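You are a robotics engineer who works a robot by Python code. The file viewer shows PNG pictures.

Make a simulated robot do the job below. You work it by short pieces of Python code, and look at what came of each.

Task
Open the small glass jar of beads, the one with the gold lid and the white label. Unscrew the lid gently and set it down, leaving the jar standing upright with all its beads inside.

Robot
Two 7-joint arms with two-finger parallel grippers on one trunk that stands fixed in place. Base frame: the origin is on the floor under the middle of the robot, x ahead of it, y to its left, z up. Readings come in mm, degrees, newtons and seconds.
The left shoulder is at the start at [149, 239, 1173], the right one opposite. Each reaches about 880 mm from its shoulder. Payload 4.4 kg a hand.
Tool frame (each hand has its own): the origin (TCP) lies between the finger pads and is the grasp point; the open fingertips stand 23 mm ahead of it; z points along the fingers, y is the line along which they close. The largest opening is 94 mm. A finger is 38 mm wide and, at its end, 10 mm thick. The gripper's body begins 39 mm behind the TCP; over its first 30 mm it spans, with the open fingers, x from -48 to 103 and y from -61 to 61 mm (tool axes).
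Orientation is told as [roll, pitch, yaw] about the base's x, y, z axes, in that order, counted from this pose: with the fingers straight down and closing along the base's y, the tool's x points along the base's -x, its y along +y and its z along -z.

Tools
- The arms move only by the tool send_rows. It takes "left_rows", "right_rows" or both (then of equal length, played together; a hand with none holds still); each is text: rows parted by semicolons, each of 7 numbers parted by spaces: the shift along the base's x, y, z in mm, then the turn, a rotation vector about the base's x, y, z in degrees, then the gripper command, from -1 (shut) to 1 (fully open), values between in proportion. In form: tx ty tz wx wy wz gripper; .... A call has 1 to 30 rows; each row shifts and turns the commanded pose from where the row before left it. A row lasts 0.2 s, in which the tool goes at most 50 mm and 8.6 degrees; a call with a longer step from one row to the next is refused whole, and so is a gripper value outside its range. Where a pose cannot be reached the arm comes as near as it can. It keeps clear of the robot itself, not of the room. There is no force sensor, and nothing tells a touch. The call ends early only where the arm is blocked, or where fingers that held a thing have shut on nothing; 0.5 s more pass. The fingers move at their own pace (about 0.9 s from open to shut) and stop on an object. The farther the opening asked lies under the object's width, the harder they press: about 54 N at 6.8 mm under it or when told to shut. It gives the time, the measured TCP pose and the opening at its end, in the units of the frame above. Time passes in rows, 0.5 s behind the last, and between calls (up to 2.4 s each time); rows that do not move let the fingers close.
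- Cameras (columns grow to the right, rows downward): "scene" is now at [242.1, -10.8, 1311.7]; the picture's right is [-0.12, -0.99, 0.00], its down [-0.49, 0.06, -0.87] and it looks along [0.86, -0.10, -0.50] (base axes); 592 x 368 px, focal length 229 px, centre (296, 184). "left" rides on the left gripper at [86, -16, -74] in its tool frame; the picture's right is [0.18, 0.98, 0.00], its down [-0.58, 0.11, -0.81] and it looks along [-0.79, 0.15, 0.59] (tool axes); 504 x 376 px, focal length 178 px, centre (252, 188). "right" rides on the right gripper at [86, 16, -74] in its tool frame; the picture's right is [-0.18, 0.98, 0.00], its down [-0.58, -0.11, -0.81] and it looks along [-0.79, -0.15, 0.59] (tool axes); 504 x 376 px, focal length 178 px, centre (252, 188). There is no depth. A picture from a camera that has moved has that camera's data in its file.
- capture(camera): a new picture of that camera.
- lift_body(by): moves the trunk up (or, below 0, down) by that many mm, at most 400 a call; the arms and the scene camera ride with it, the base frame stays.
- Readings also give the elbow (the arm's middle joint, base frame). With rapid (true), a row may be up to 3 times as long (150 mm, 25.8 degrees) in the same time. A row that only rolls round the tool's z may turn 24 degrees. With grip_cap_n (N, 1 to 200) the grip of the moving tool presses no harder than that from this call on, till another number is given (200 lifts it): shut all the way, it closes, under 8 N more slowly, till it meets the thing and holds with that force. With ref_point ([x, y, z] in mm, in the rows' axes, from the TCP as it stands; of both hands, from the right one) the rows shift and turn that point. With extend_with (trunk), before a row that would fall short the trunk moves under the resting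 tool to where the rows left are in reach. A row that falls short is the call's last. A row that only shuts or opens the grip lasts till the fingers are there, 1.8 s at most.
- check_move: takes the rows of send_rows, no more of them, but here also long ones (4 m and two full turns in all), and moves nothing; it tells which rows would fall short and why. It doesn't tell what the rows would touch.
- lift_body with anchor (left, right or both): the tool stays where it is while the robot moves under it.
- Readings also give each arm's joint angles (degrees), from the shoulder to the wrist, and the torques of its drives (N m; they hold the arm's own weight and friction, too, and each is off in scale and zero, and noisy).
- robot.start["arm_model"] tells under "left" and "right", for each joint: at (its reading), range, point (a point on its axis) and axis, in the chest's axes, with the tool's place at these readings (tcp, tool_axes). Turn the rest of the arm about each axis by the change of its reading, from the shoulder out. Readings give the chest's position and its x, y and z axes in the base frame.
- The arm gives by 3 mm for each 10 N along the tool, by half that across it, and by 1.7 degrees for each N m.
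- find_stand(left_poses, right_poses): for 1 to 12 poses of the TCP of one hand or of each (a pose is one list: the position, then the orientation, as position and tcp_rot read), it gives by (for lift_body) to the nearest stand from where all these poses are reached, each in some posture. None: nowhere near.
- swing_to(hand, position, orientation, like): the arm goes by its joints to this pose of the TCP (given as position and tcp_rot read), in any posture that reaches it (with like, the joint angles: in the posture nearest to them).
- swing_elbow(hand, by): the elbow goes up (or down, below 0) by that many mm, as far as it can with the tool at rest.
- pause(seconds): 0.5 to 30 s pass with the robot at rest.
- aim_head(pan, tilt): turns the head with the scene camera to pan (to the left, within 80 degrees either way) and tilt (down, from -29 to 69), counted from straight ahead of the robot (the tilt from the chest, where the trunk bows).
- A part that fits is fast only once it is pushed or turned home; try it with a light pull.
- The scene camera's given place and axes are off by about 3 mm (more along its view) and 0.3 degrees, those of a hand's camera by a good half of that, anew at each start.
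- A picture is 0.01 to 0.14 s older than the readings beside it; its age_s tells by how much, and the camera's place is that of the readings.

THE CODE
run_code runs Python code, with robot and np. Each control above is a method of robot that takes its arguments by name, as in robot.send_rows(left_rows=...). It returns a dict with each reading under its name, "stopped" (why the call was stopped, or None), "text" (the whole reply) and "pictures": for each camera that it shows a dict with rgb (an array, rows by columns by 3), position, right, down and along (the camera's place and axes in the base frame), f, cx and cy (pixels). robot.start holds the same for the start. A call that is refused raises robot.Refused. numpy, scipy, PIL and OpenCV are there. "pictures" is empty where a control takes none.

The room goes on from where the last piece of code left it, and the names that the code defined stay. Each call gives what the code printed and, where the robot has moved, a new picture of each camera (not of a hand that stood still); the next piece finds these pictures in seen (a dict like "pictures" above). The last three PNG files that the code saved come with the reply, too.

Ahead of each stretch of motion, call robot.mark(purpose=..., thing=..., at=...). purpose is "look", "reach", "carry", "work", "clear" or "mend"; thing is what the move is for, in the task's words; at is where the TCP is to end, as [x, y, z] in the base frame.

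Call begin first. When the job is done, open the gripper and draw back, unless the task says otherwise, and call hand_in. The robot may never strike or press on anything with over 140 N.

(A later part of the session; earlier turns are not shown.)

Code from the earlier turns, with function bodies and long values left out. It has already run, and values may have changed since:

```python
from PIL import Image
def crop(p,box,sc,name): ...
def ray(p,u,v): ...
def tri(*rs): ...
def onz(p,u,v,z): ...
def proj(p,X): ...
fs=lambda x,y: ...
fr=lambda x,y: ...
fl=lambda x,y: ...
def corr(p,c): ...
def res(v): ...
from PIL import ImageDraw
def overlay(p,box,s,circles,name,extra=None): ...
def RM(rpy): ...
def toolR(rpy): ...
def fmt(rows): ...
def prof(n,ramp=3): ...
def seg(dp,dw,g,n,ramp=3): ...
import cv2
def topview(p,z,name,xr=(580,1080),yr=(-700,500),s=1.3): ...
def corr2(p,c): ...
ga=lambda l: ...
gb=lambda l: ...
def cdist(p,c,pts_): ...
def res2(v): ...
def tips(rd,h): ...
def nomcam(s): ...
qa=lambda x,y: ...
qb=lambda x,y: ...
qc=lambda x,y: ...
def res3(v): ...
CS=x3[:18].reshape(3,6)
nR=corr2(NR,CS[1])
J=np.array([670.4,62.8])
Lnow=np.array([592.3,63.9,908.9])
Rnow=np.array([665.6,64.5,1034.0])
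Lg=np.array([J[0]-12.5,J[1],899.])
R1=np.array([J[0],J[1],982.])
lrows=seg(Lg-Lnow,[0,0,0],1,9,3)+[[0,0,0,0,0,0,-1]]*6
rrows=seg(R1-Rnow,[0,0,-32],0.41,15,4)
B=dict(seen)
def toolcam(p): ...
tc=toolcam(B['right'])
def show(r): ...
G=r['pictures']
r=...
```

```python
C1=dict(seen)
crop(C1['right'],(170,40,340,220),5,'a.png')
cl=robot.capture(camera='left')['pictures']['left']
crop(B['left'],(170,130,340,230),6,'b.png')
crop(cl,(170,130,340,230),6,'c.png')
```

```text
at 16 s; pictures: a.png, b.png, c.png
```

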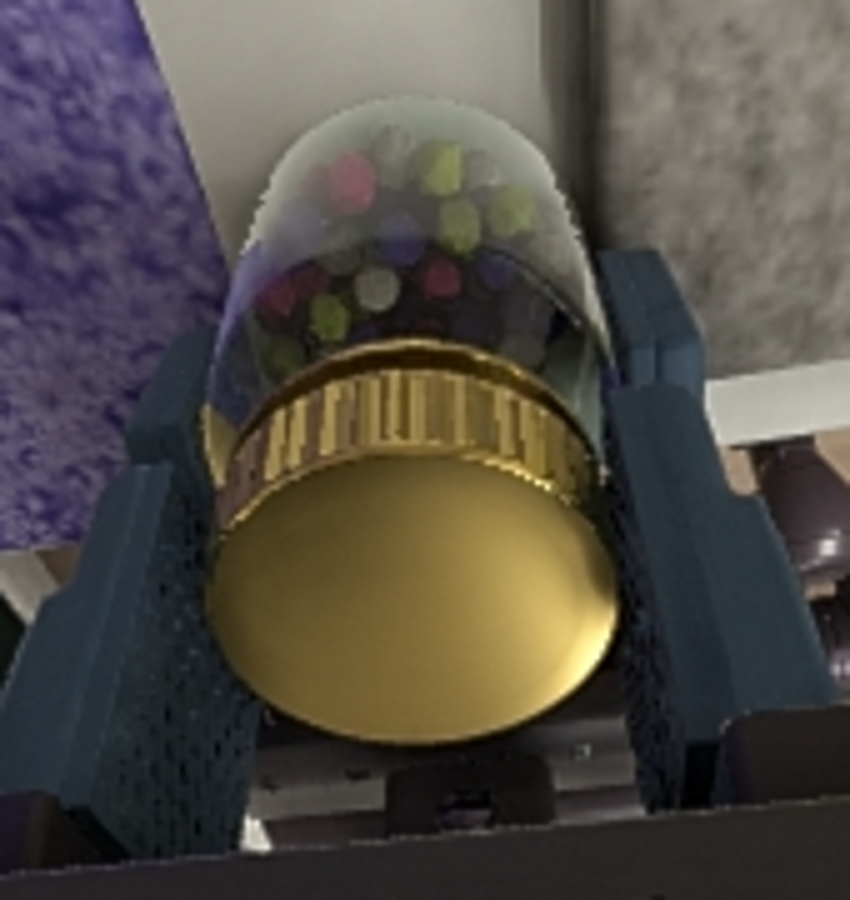

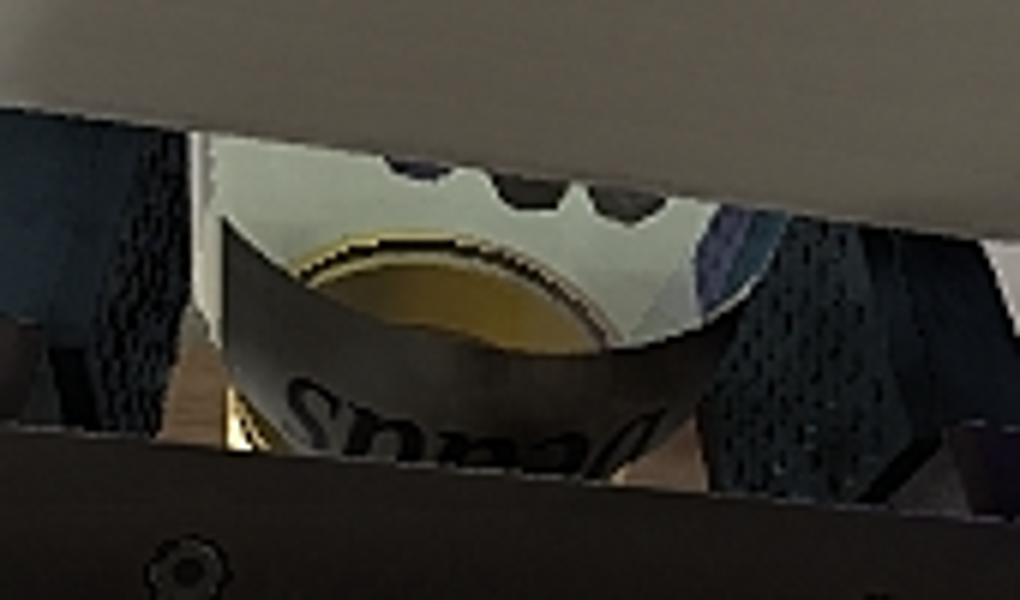

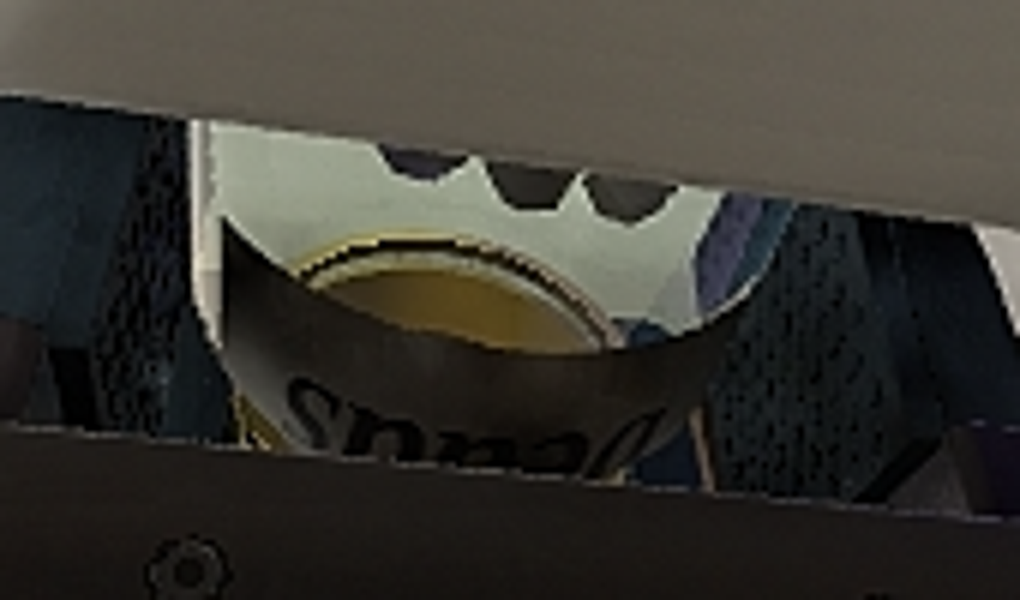

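```python
rows=fmt(seg([0,0,2.4],[0,0,234],-1,30,2))
c=robot.check_move(right_rows=rows);print(c['text'])
if 'every row' in c['text']:
    robot.mark(purpose='work',thing='gold lid',at=[669.7,62.6,958.7])
    r=robot.send_rows(right_rows=rows);show(r)
    cr=robot.capture(camera='right')['pictures']['right'];cl=robot.capture(camera='left')['pictures']['left']
    crop(cr,(170,40,340,220),5,'a.png');crop(cl,(170,130,340,230),6,'c.png')
```

```text
every row is in reach
None 21.8
left [659.0, 63.8, 899.1] [0.1, -82.0, -0.2] 63.3 [66.4, 41.1, -75.6, 110.2, -25.9, -82.9, 97.1] [22.03, 7.08, 9.42, 4.38, -1.12, -0.22, -0.1]
right [668.8, 61.8, 958.6] [0.2, 0.2, 53.9] 52.5 [103.0, 28.1, -81.3, 77.3, -89.1, 81.9, -163.3] [27.0, 8.05, 9.85, -0.53, -0.22, 0.0, -0.01]
at 22 s; pictures: scene, right, a.png, c.png
```

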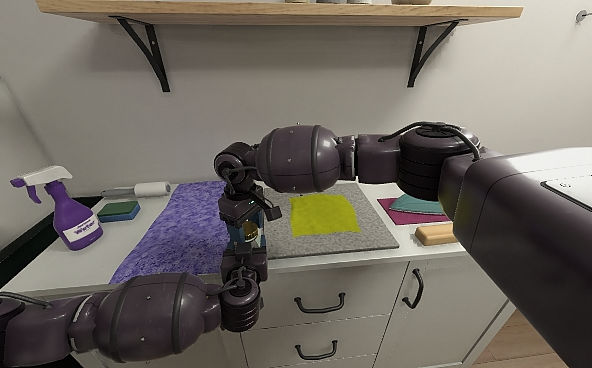

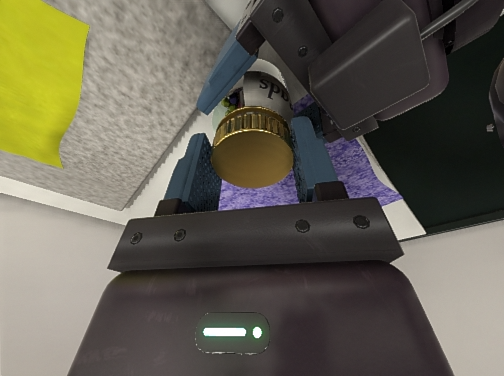

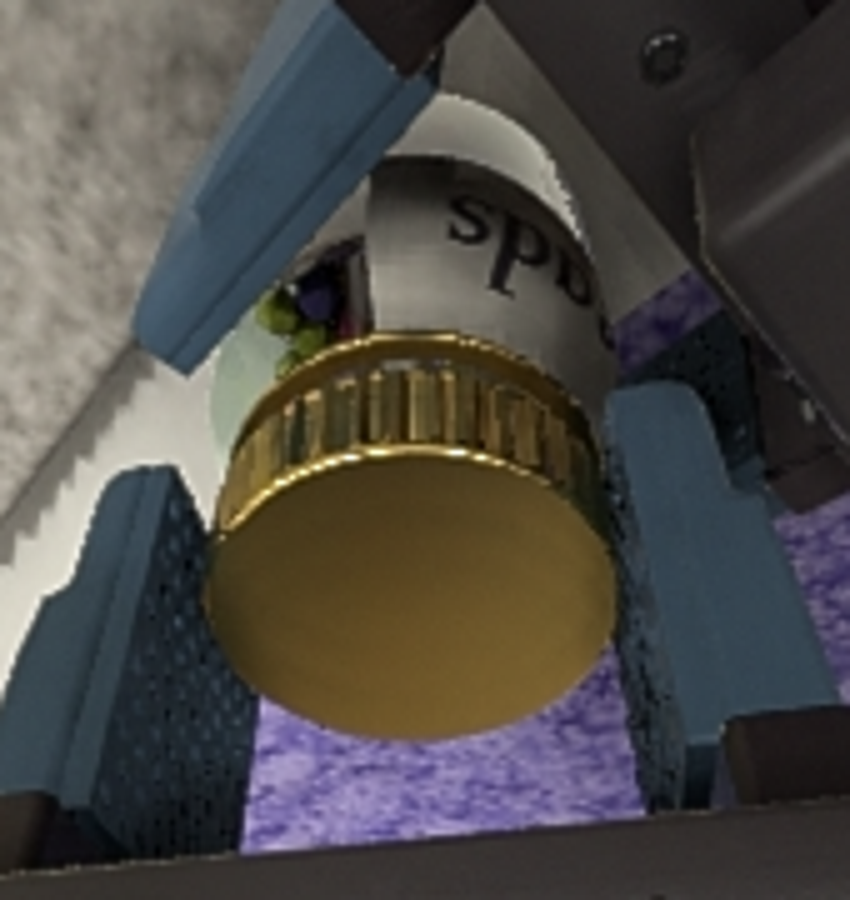

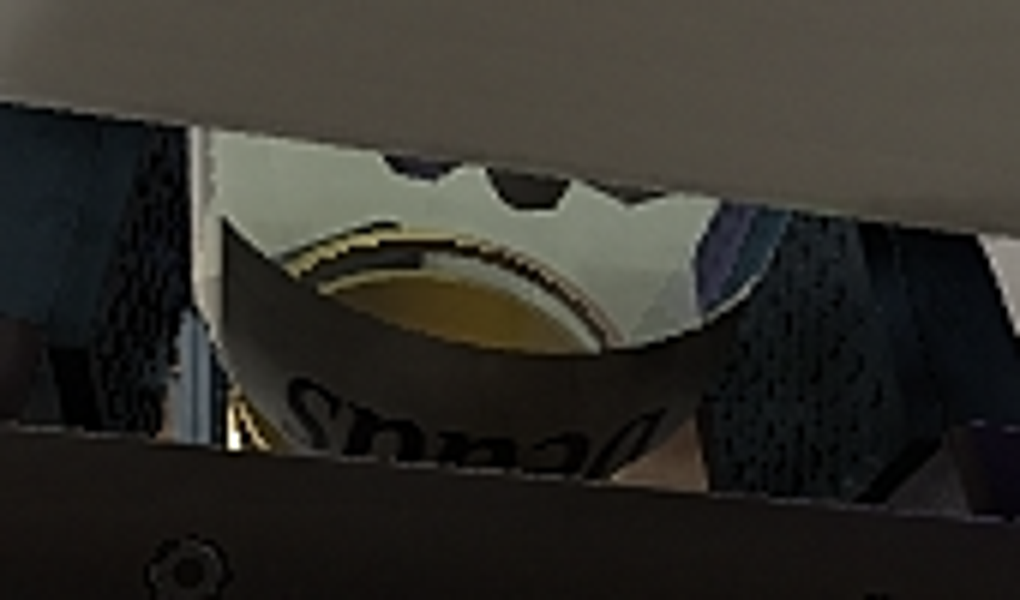

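```python
robot.mark(purpose='work',thing='gold lid',at=[669.5,62.4,963.7])
r=robot.send_rows(right_rows=fmt(seg([0,0,5],[0,0,0],-1,3,1)));show(r)
cr=robot.capture(camera='right')['pictures']['right'];cl=robot.capture(camera='left')['pictures']['left']
crop(cr,(170,40,340,220),5,'a.png');crop(cl,(170,130,340,230),6,'c.png')
```

```text
None 22.8
left [658.9, 63.7, 899.0] [0.0, -82.0, -0.1] 63.3 [66.4, 41.0, -75.6, 110.2, -26.0, -82.9, 97.1] [21.69, 6.88, 9.56, 4.47, -1.07, -0.17, -0.07]
right [670.0, 62.5, 962.6] [0.1, 0.3, 53.7] 52.5 [103.3, 28.3, -81.0, 77.4, -88.8, 82.3, -163.1] [27.39, 8.24, 11.09, -0.48, 0.01, 0.1, -0.03]
at 23 s; pictures: scene, right, a.png, c.png
```

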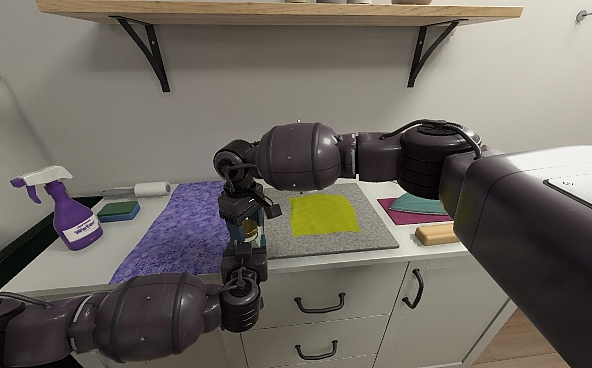

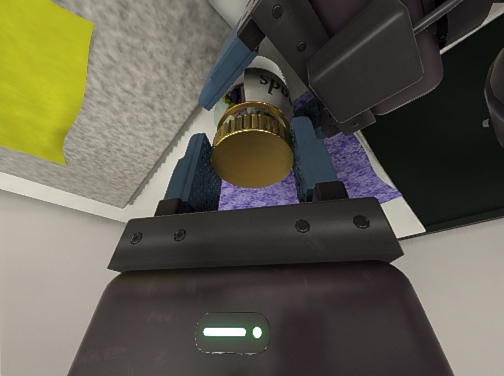

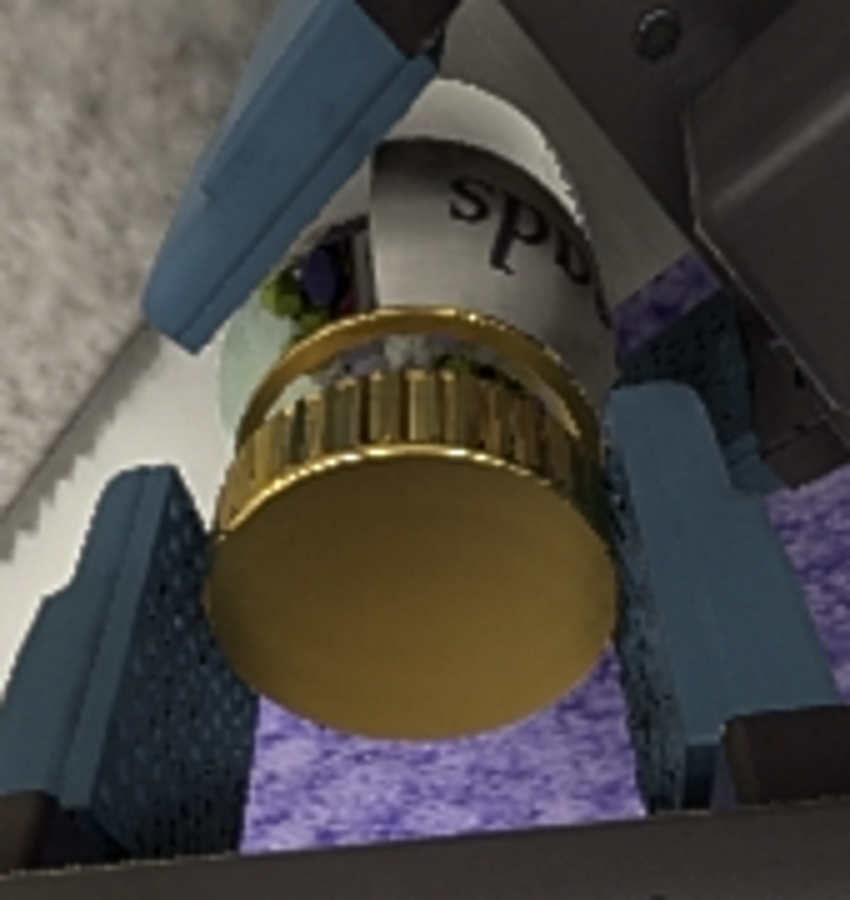

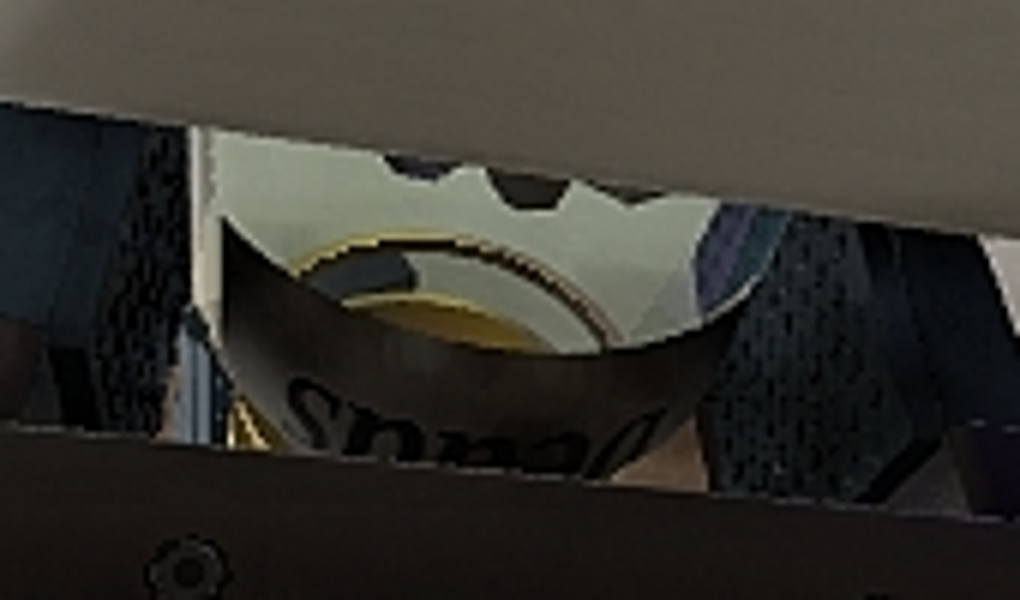

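```python
def tv(p,z,name,xr=(620,900),yr=(-60,160),s=3.5):
    xs=np.arange(xr[1],xr[0],-1/s);ys=np.arange(yr[1],yr[0],-1/s)
    X,Y=np.meshgrid(xs,ys,indexing='ij')
    uv=proj(p,np.c_[X.ravel(),Y.ravel(),np.full(X.size,z)]).astype(np.float32)-.5
    im=Image.fromarray(cv2.remap(p['rgb'],uv[:,0].reshape(X.shape),uv[:,1].reshape(X.shape),cv2.INTER_CUBIC));dr=ImageDraw.Draw(im)
    for x in range(650,xr[1],50):
        for y in range(-30,yr[1],30):
            u,v=(yr[1]-y)*s,(xr[1]-x)*s;dr.ellipse((u-2,v-2,u+2,v+2),fill='red');dr.text((u+3,v),f'{x},{y}',fill='red')
    im.save(name)
tv(corr2(B['right'],CS[1]),860,'a.png');tv(corr2(cr,CS[1]),860,'b.png')
overlay(toolcam(cr),(190,90,320,200),8,[(0,0,9.5,26.7),(0,0,22.5,26.7)],'c.png')
```

```text
at 23 s; pictures: a.png, b.png, c.png
```

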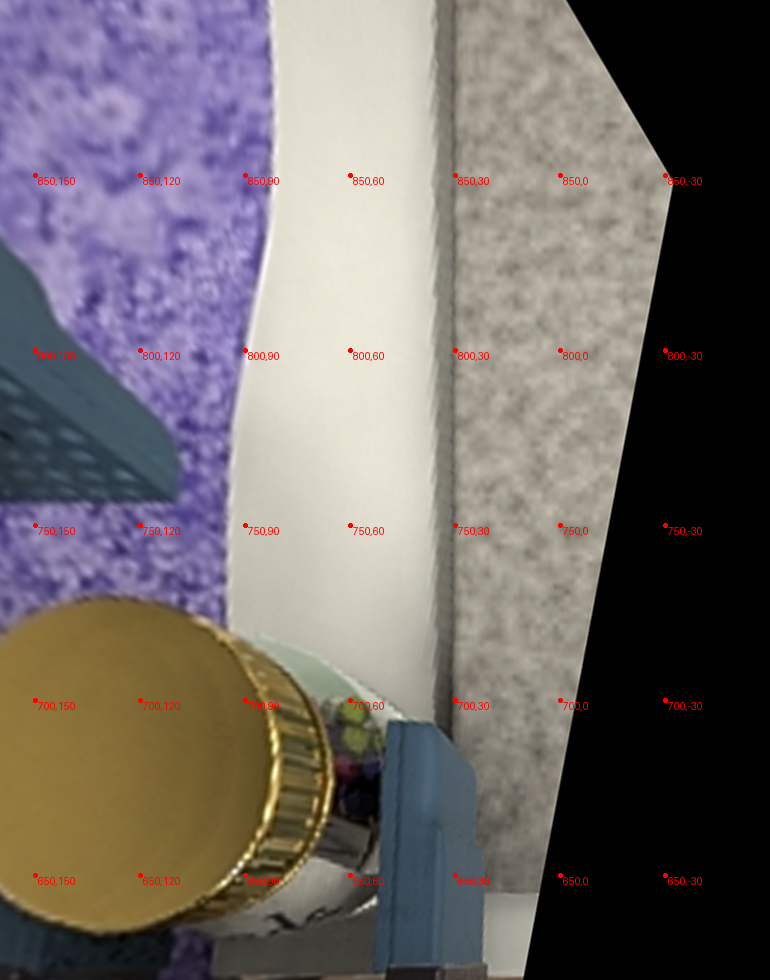

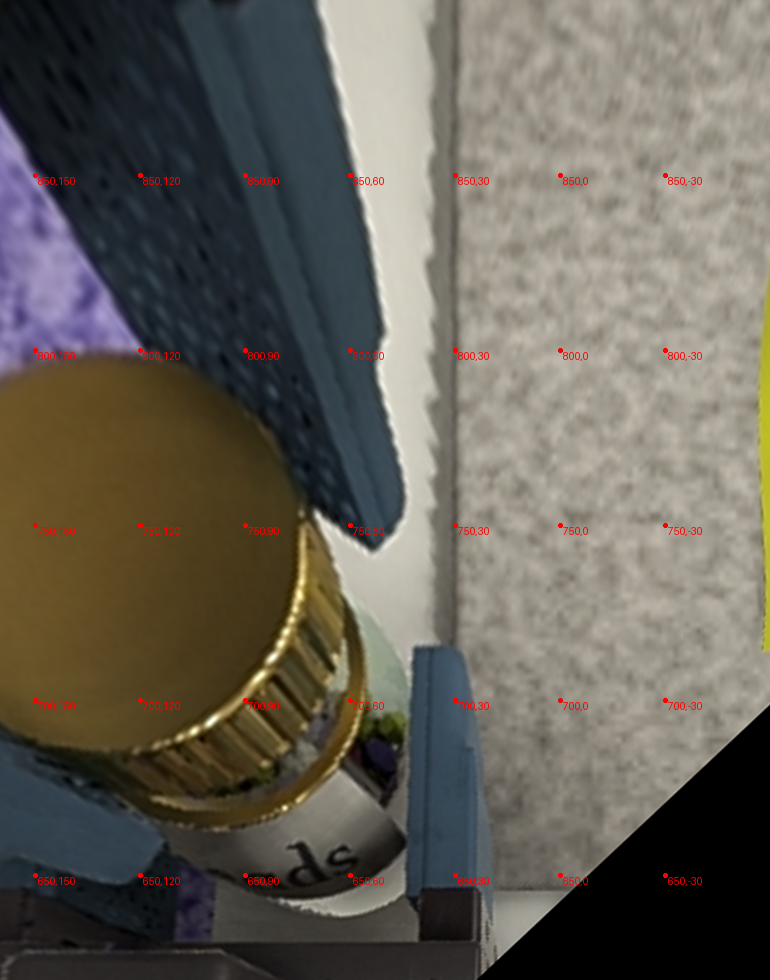

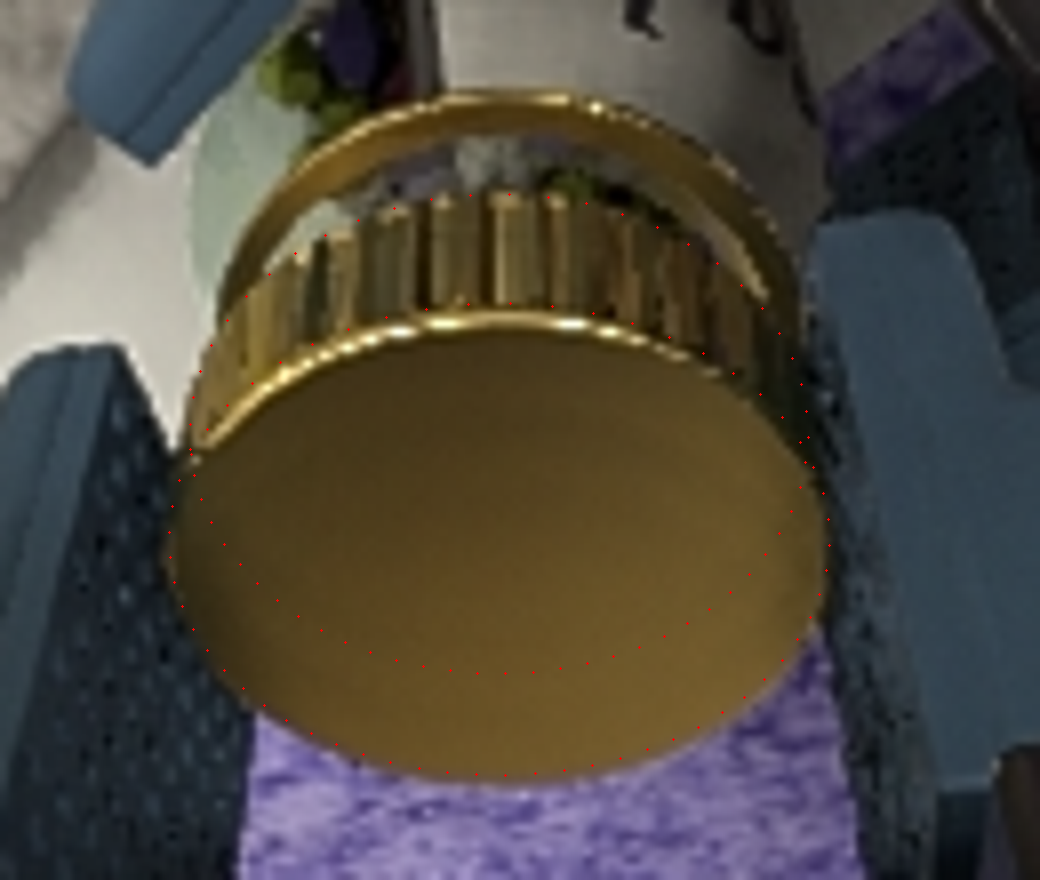

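```python
def ss(t,a,b): u=np.clip((t-a)/(b-a),0,1);return u*u*(3-2*u)
n=20;t=np.arange(n+1)
p0=np.array([669.7,62.5,963.3]);pe=np.array([770,61.7,893.])
path=np.c_[p0[0]+(pe[0]-p0[0])*ss(t,2,13),p0[1]+(pe[1]-p0[1])*ss(t,2,13),p0[2]+18*ss(t,0,4)+(pe[2]-p0[2]-18)*ss(t,8,20)]
rows=fmt([list(a)+[0,0,-144*b,-1] for a,b in zip(np.diff(path,axis=0),prof(n,3))])
c=robot.check_move(right_rows=rows);print(c['text'])
if 'every row' in c['text']:
    robot.mark(purpose='carry',thing='gold lid',at=[770,61.7,883])
    r=robot.send_rows(right_rows=rows);show(r)
    D=robot.capture(camera='right')['pictures']['right']
    tv(corr2(D,CS[1]),860,'a.png');overlay(corr2(D,CS[1]),(150,20,370,220),5,[(770,61.7,860,26.7)],'b.png')
```

```text
every row is in reach
None 27.1
left [658.8, 63.7, 899.0] [0.0, -82.0, 0.1] 63.3 [66.4, 41.0, -75.6, 110.2, -26.0, -82.9, 97.1] [22.12, 7.36, 9.58, 4.71, -1.02, -0.25, -0.13]
right [770.6, 61.3, 891.9] [-0.2, 0.0, -89.9] 52.5 [100.3, 13.6, -83.1, 39.9, -87.7, 78.3, -43.3] [30.11, 7.28, 6.83, -0.12, -0.1, 0.01, -0.17]
at 27 s; pictures: scene, right, a.png, b.png
```

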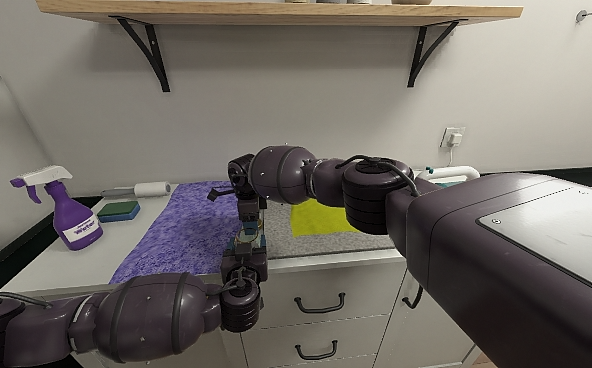

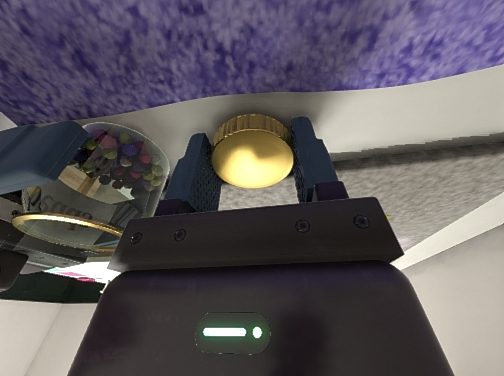

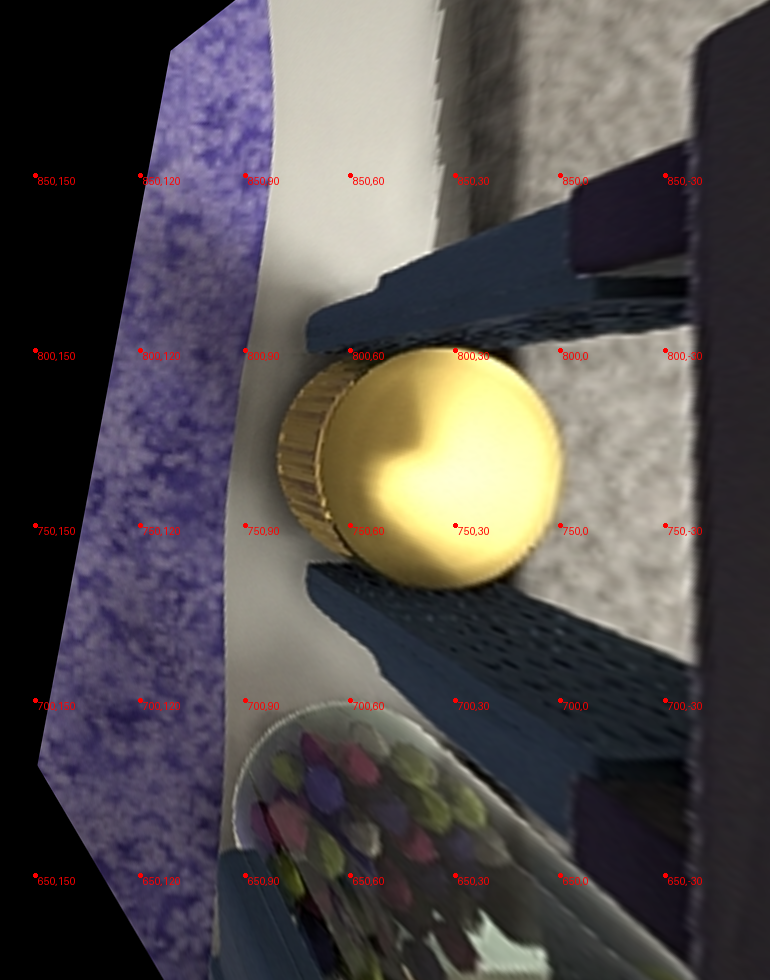

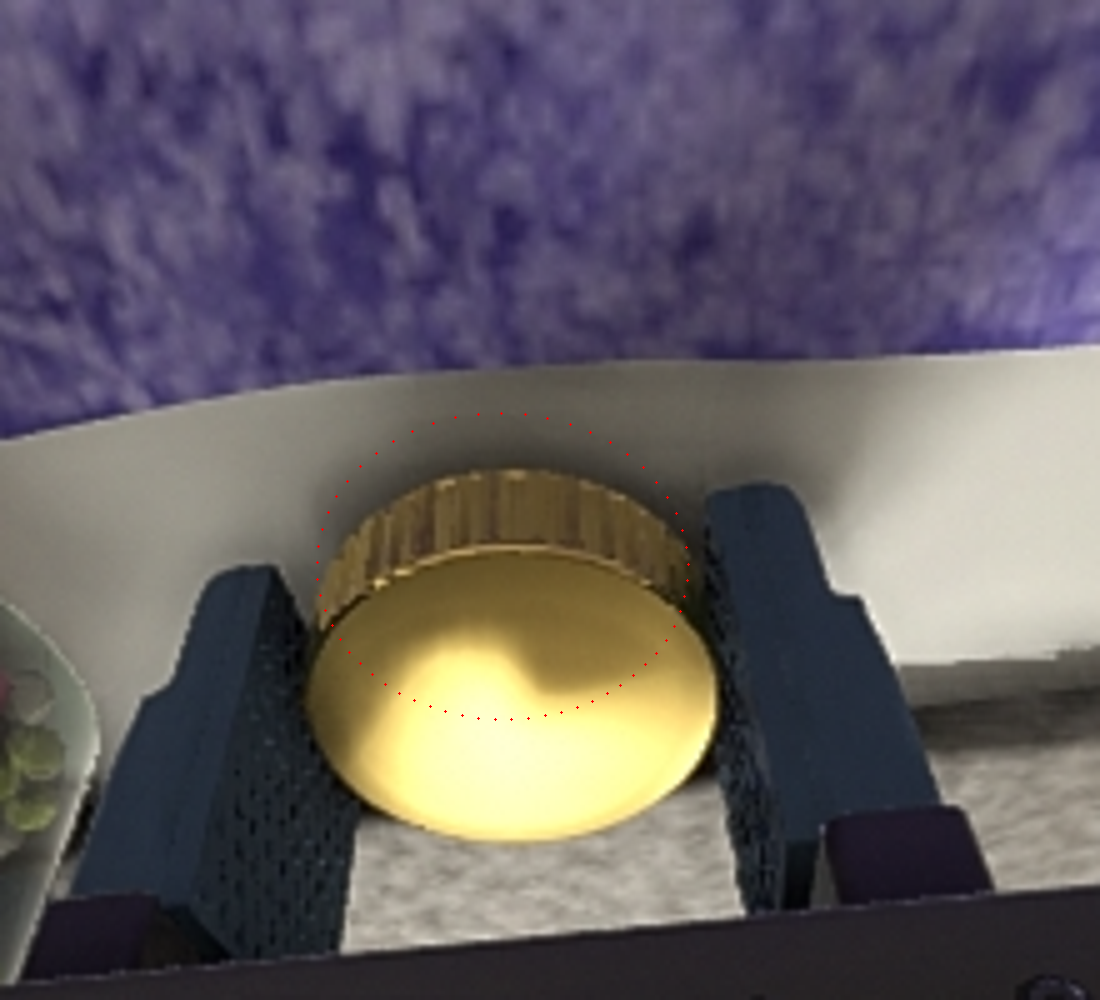

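```python
robot.mark(purpose='carry',thing='gold lid',at=[770,61.7,882])
r=robot.send_rows(right_rows=fmt(seg([0,0,-11],[0,0,0],-1,4,1)));show(r)
D2=robot.capture(camera='right')['pictures']['right'];print(D['position'],D2['position'])
crop(D2,(150,20,370,220),5,'b.png')
```

```text
None 28.1
left [658.7, 63.7, 899.0] [0.0, -82.0, 0.1] 63.3 [66.4, 41.0, -75.6, 110.2, -26.0, -82.9, 97.1] [21.68, 7.11, 9.64, 4.27, -1.2, -0.16, -0.03]
right [771.0, 61.4, 884.0] [-0.1, 0.0, -89.8] 52.5 [99.7, 13.0, -83.3, 38.9, -88.0, 77.6, -43.8] [28.74, 6.49, 5.85, -0.69, -0.02, 0.02, -0.02]
[787.  146.3 967.2] [786.4 147.3 957.6]
at 28 s; pictures: scene, right, b.png
```

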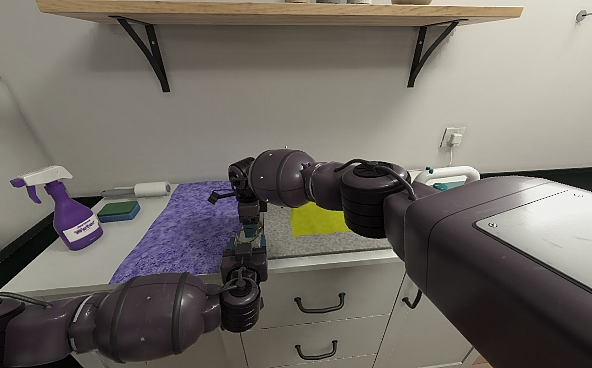

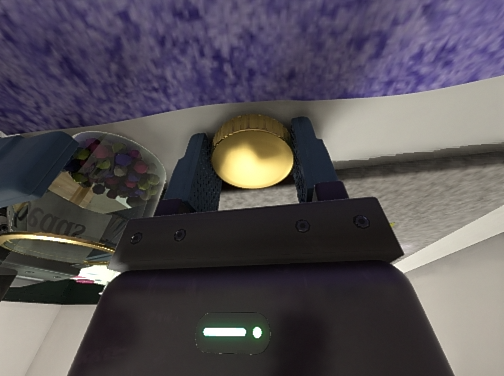

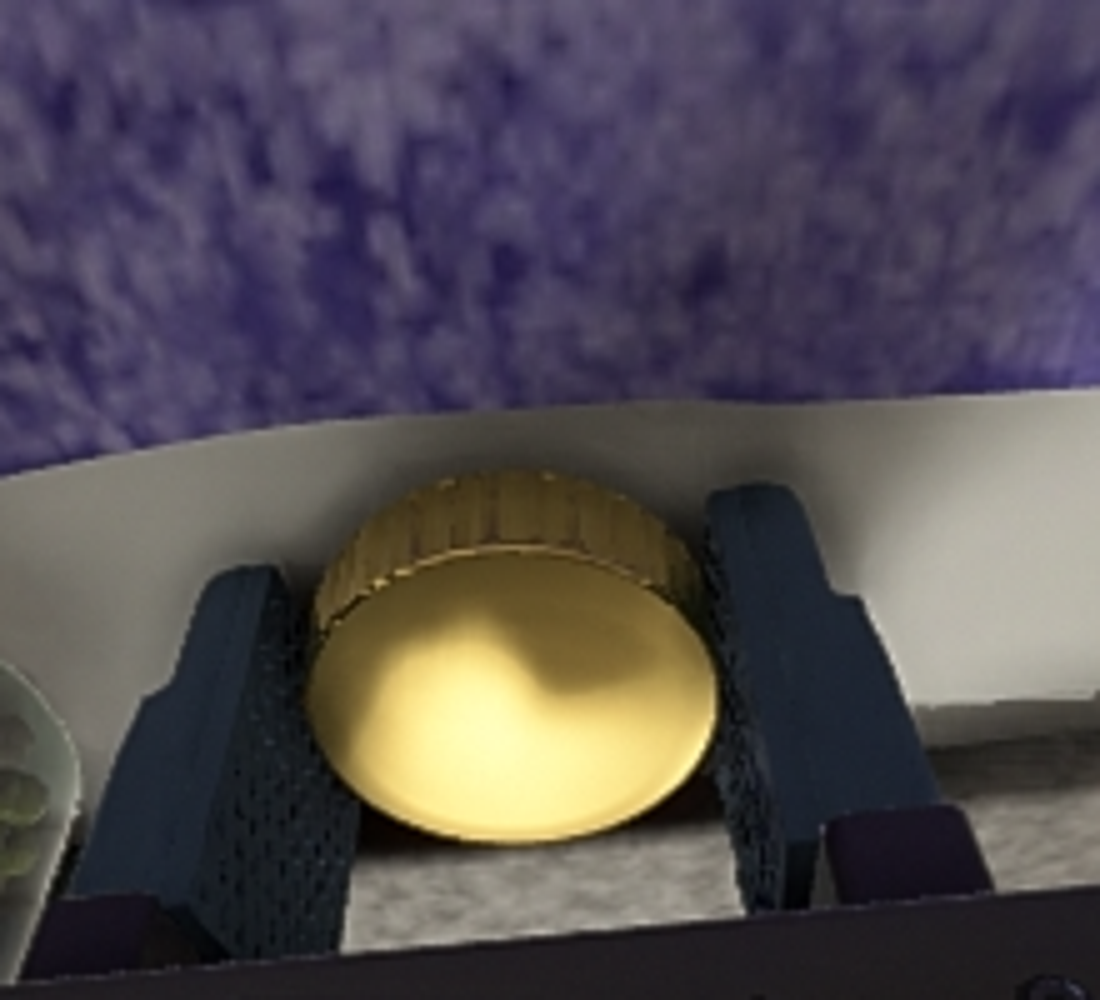

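```python
n=14;t=np.arange(n+1)
rp=np.c_[-110*ss(t,6,14),-170*ss(t,4,14),160*ss(t,0,10)]
lp=np.c_[-130*ss(t,0,11),70*ss(t,6,14),12*ss(t,0,6)+60*ss(t,5,14)]
rrows=[[0,0,0,0,0,0,0.42]]+[list(a)+[0,0,0,0.42] for a in np.diff(rp,axis=0)]
lrows=[[0,0,0,0,0,0,1]]+[list(a)+[0,0,0,1] for a in np.diff(lp,axis=0)]
for x in rrows[8:]:x[6]=1
c=robot.check_move(left_rows=fmt(lrows),right_rows=fmt(rrows));print(c['text'])
if 'every row' in c['text']:
    robot.mark(purpose='clear',thing='gold lid and jar of beads',at=[660,-108,1042])
    r=robot.send_rows(left_rows=fmt(lrows),right_rows=fmt(rrows));show(r)
    E={k:robot.capture(camera=k)['pictures'][k] for k in('scene','left')}
    crop(E['scene'],(206,190,296,280),10,'a.png')
    u,v=proj(E['left'],[670,63,900])[0].astype(int);crop(E['left'],(u-80,max(0,v-70),u+80,v+70),6,'b.png')
```

```text
every row is in reach
None 32.0
left [528.2, 133.9, 970.9] [-0.1, -82.0, 0.1] 94.0 [62.1, 54.9, -76.5, 140.9, -28.1, -98.5, 91.8] [17.11, 9.16, 7.73, 5.14, -0.94, -0.23, -0.14]
right [657.3, -106.4, 1043.3] [0.1, 0.0, -89.9] 93.2 [104.8, 54.8, -79.3, 97.3, -82.6, 85.0, -25.3] [24.86, 6.61, 10.9, -1.36, 0.02, 0.03, -0.08]
at 32 s; pictures: scene, right, left, a.png, b.png
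```

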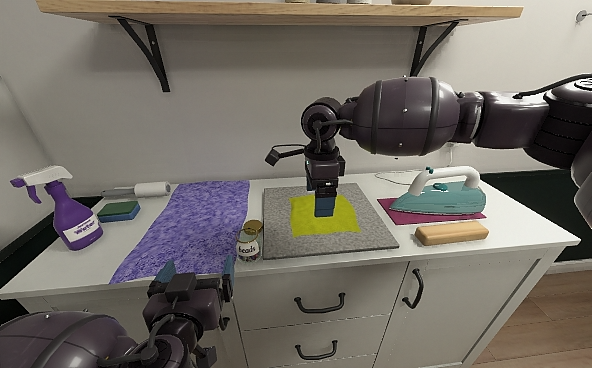

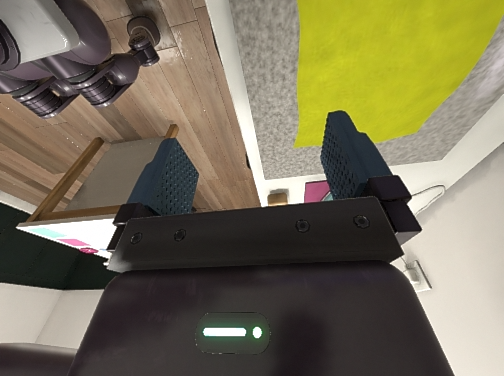

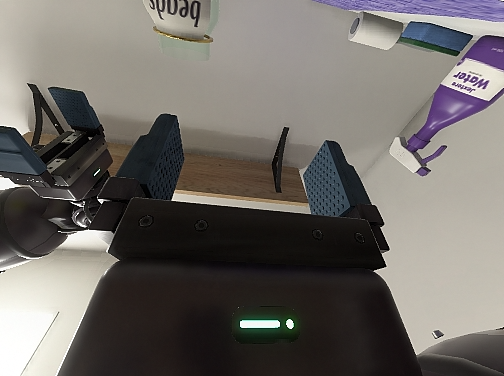

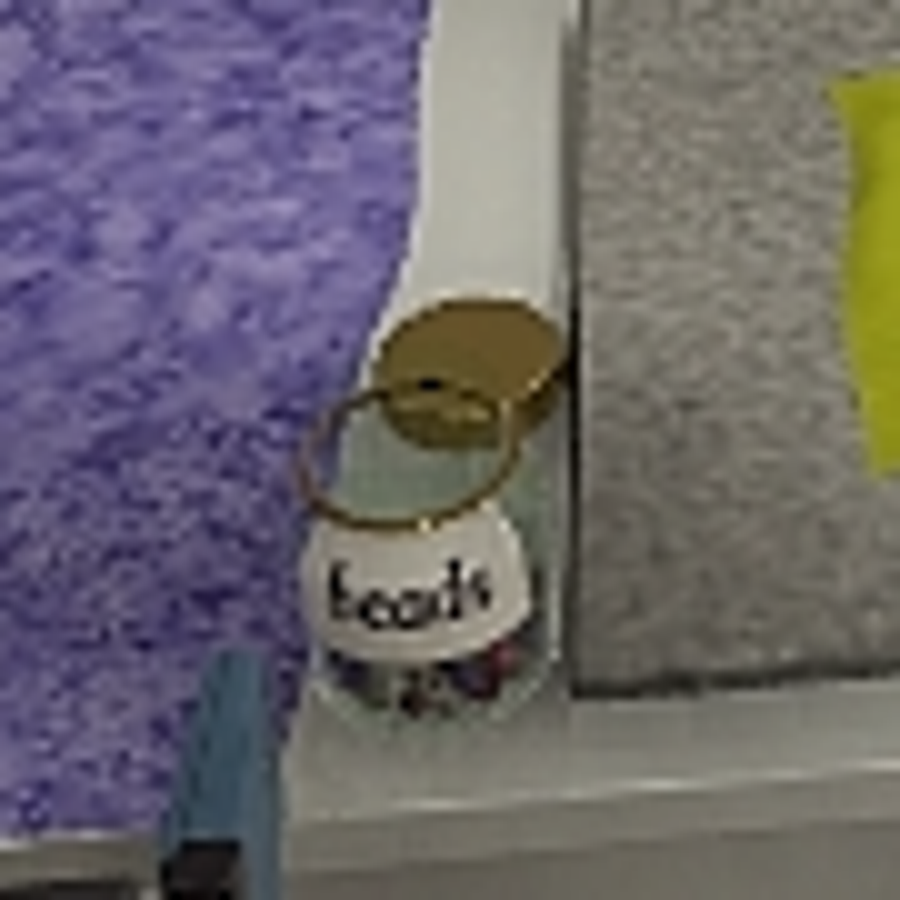

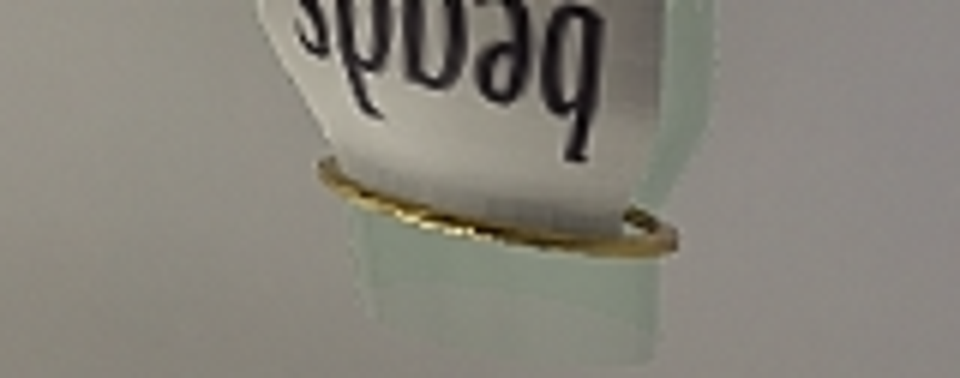

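Request:
hand_in()

```text
Handed in.
```

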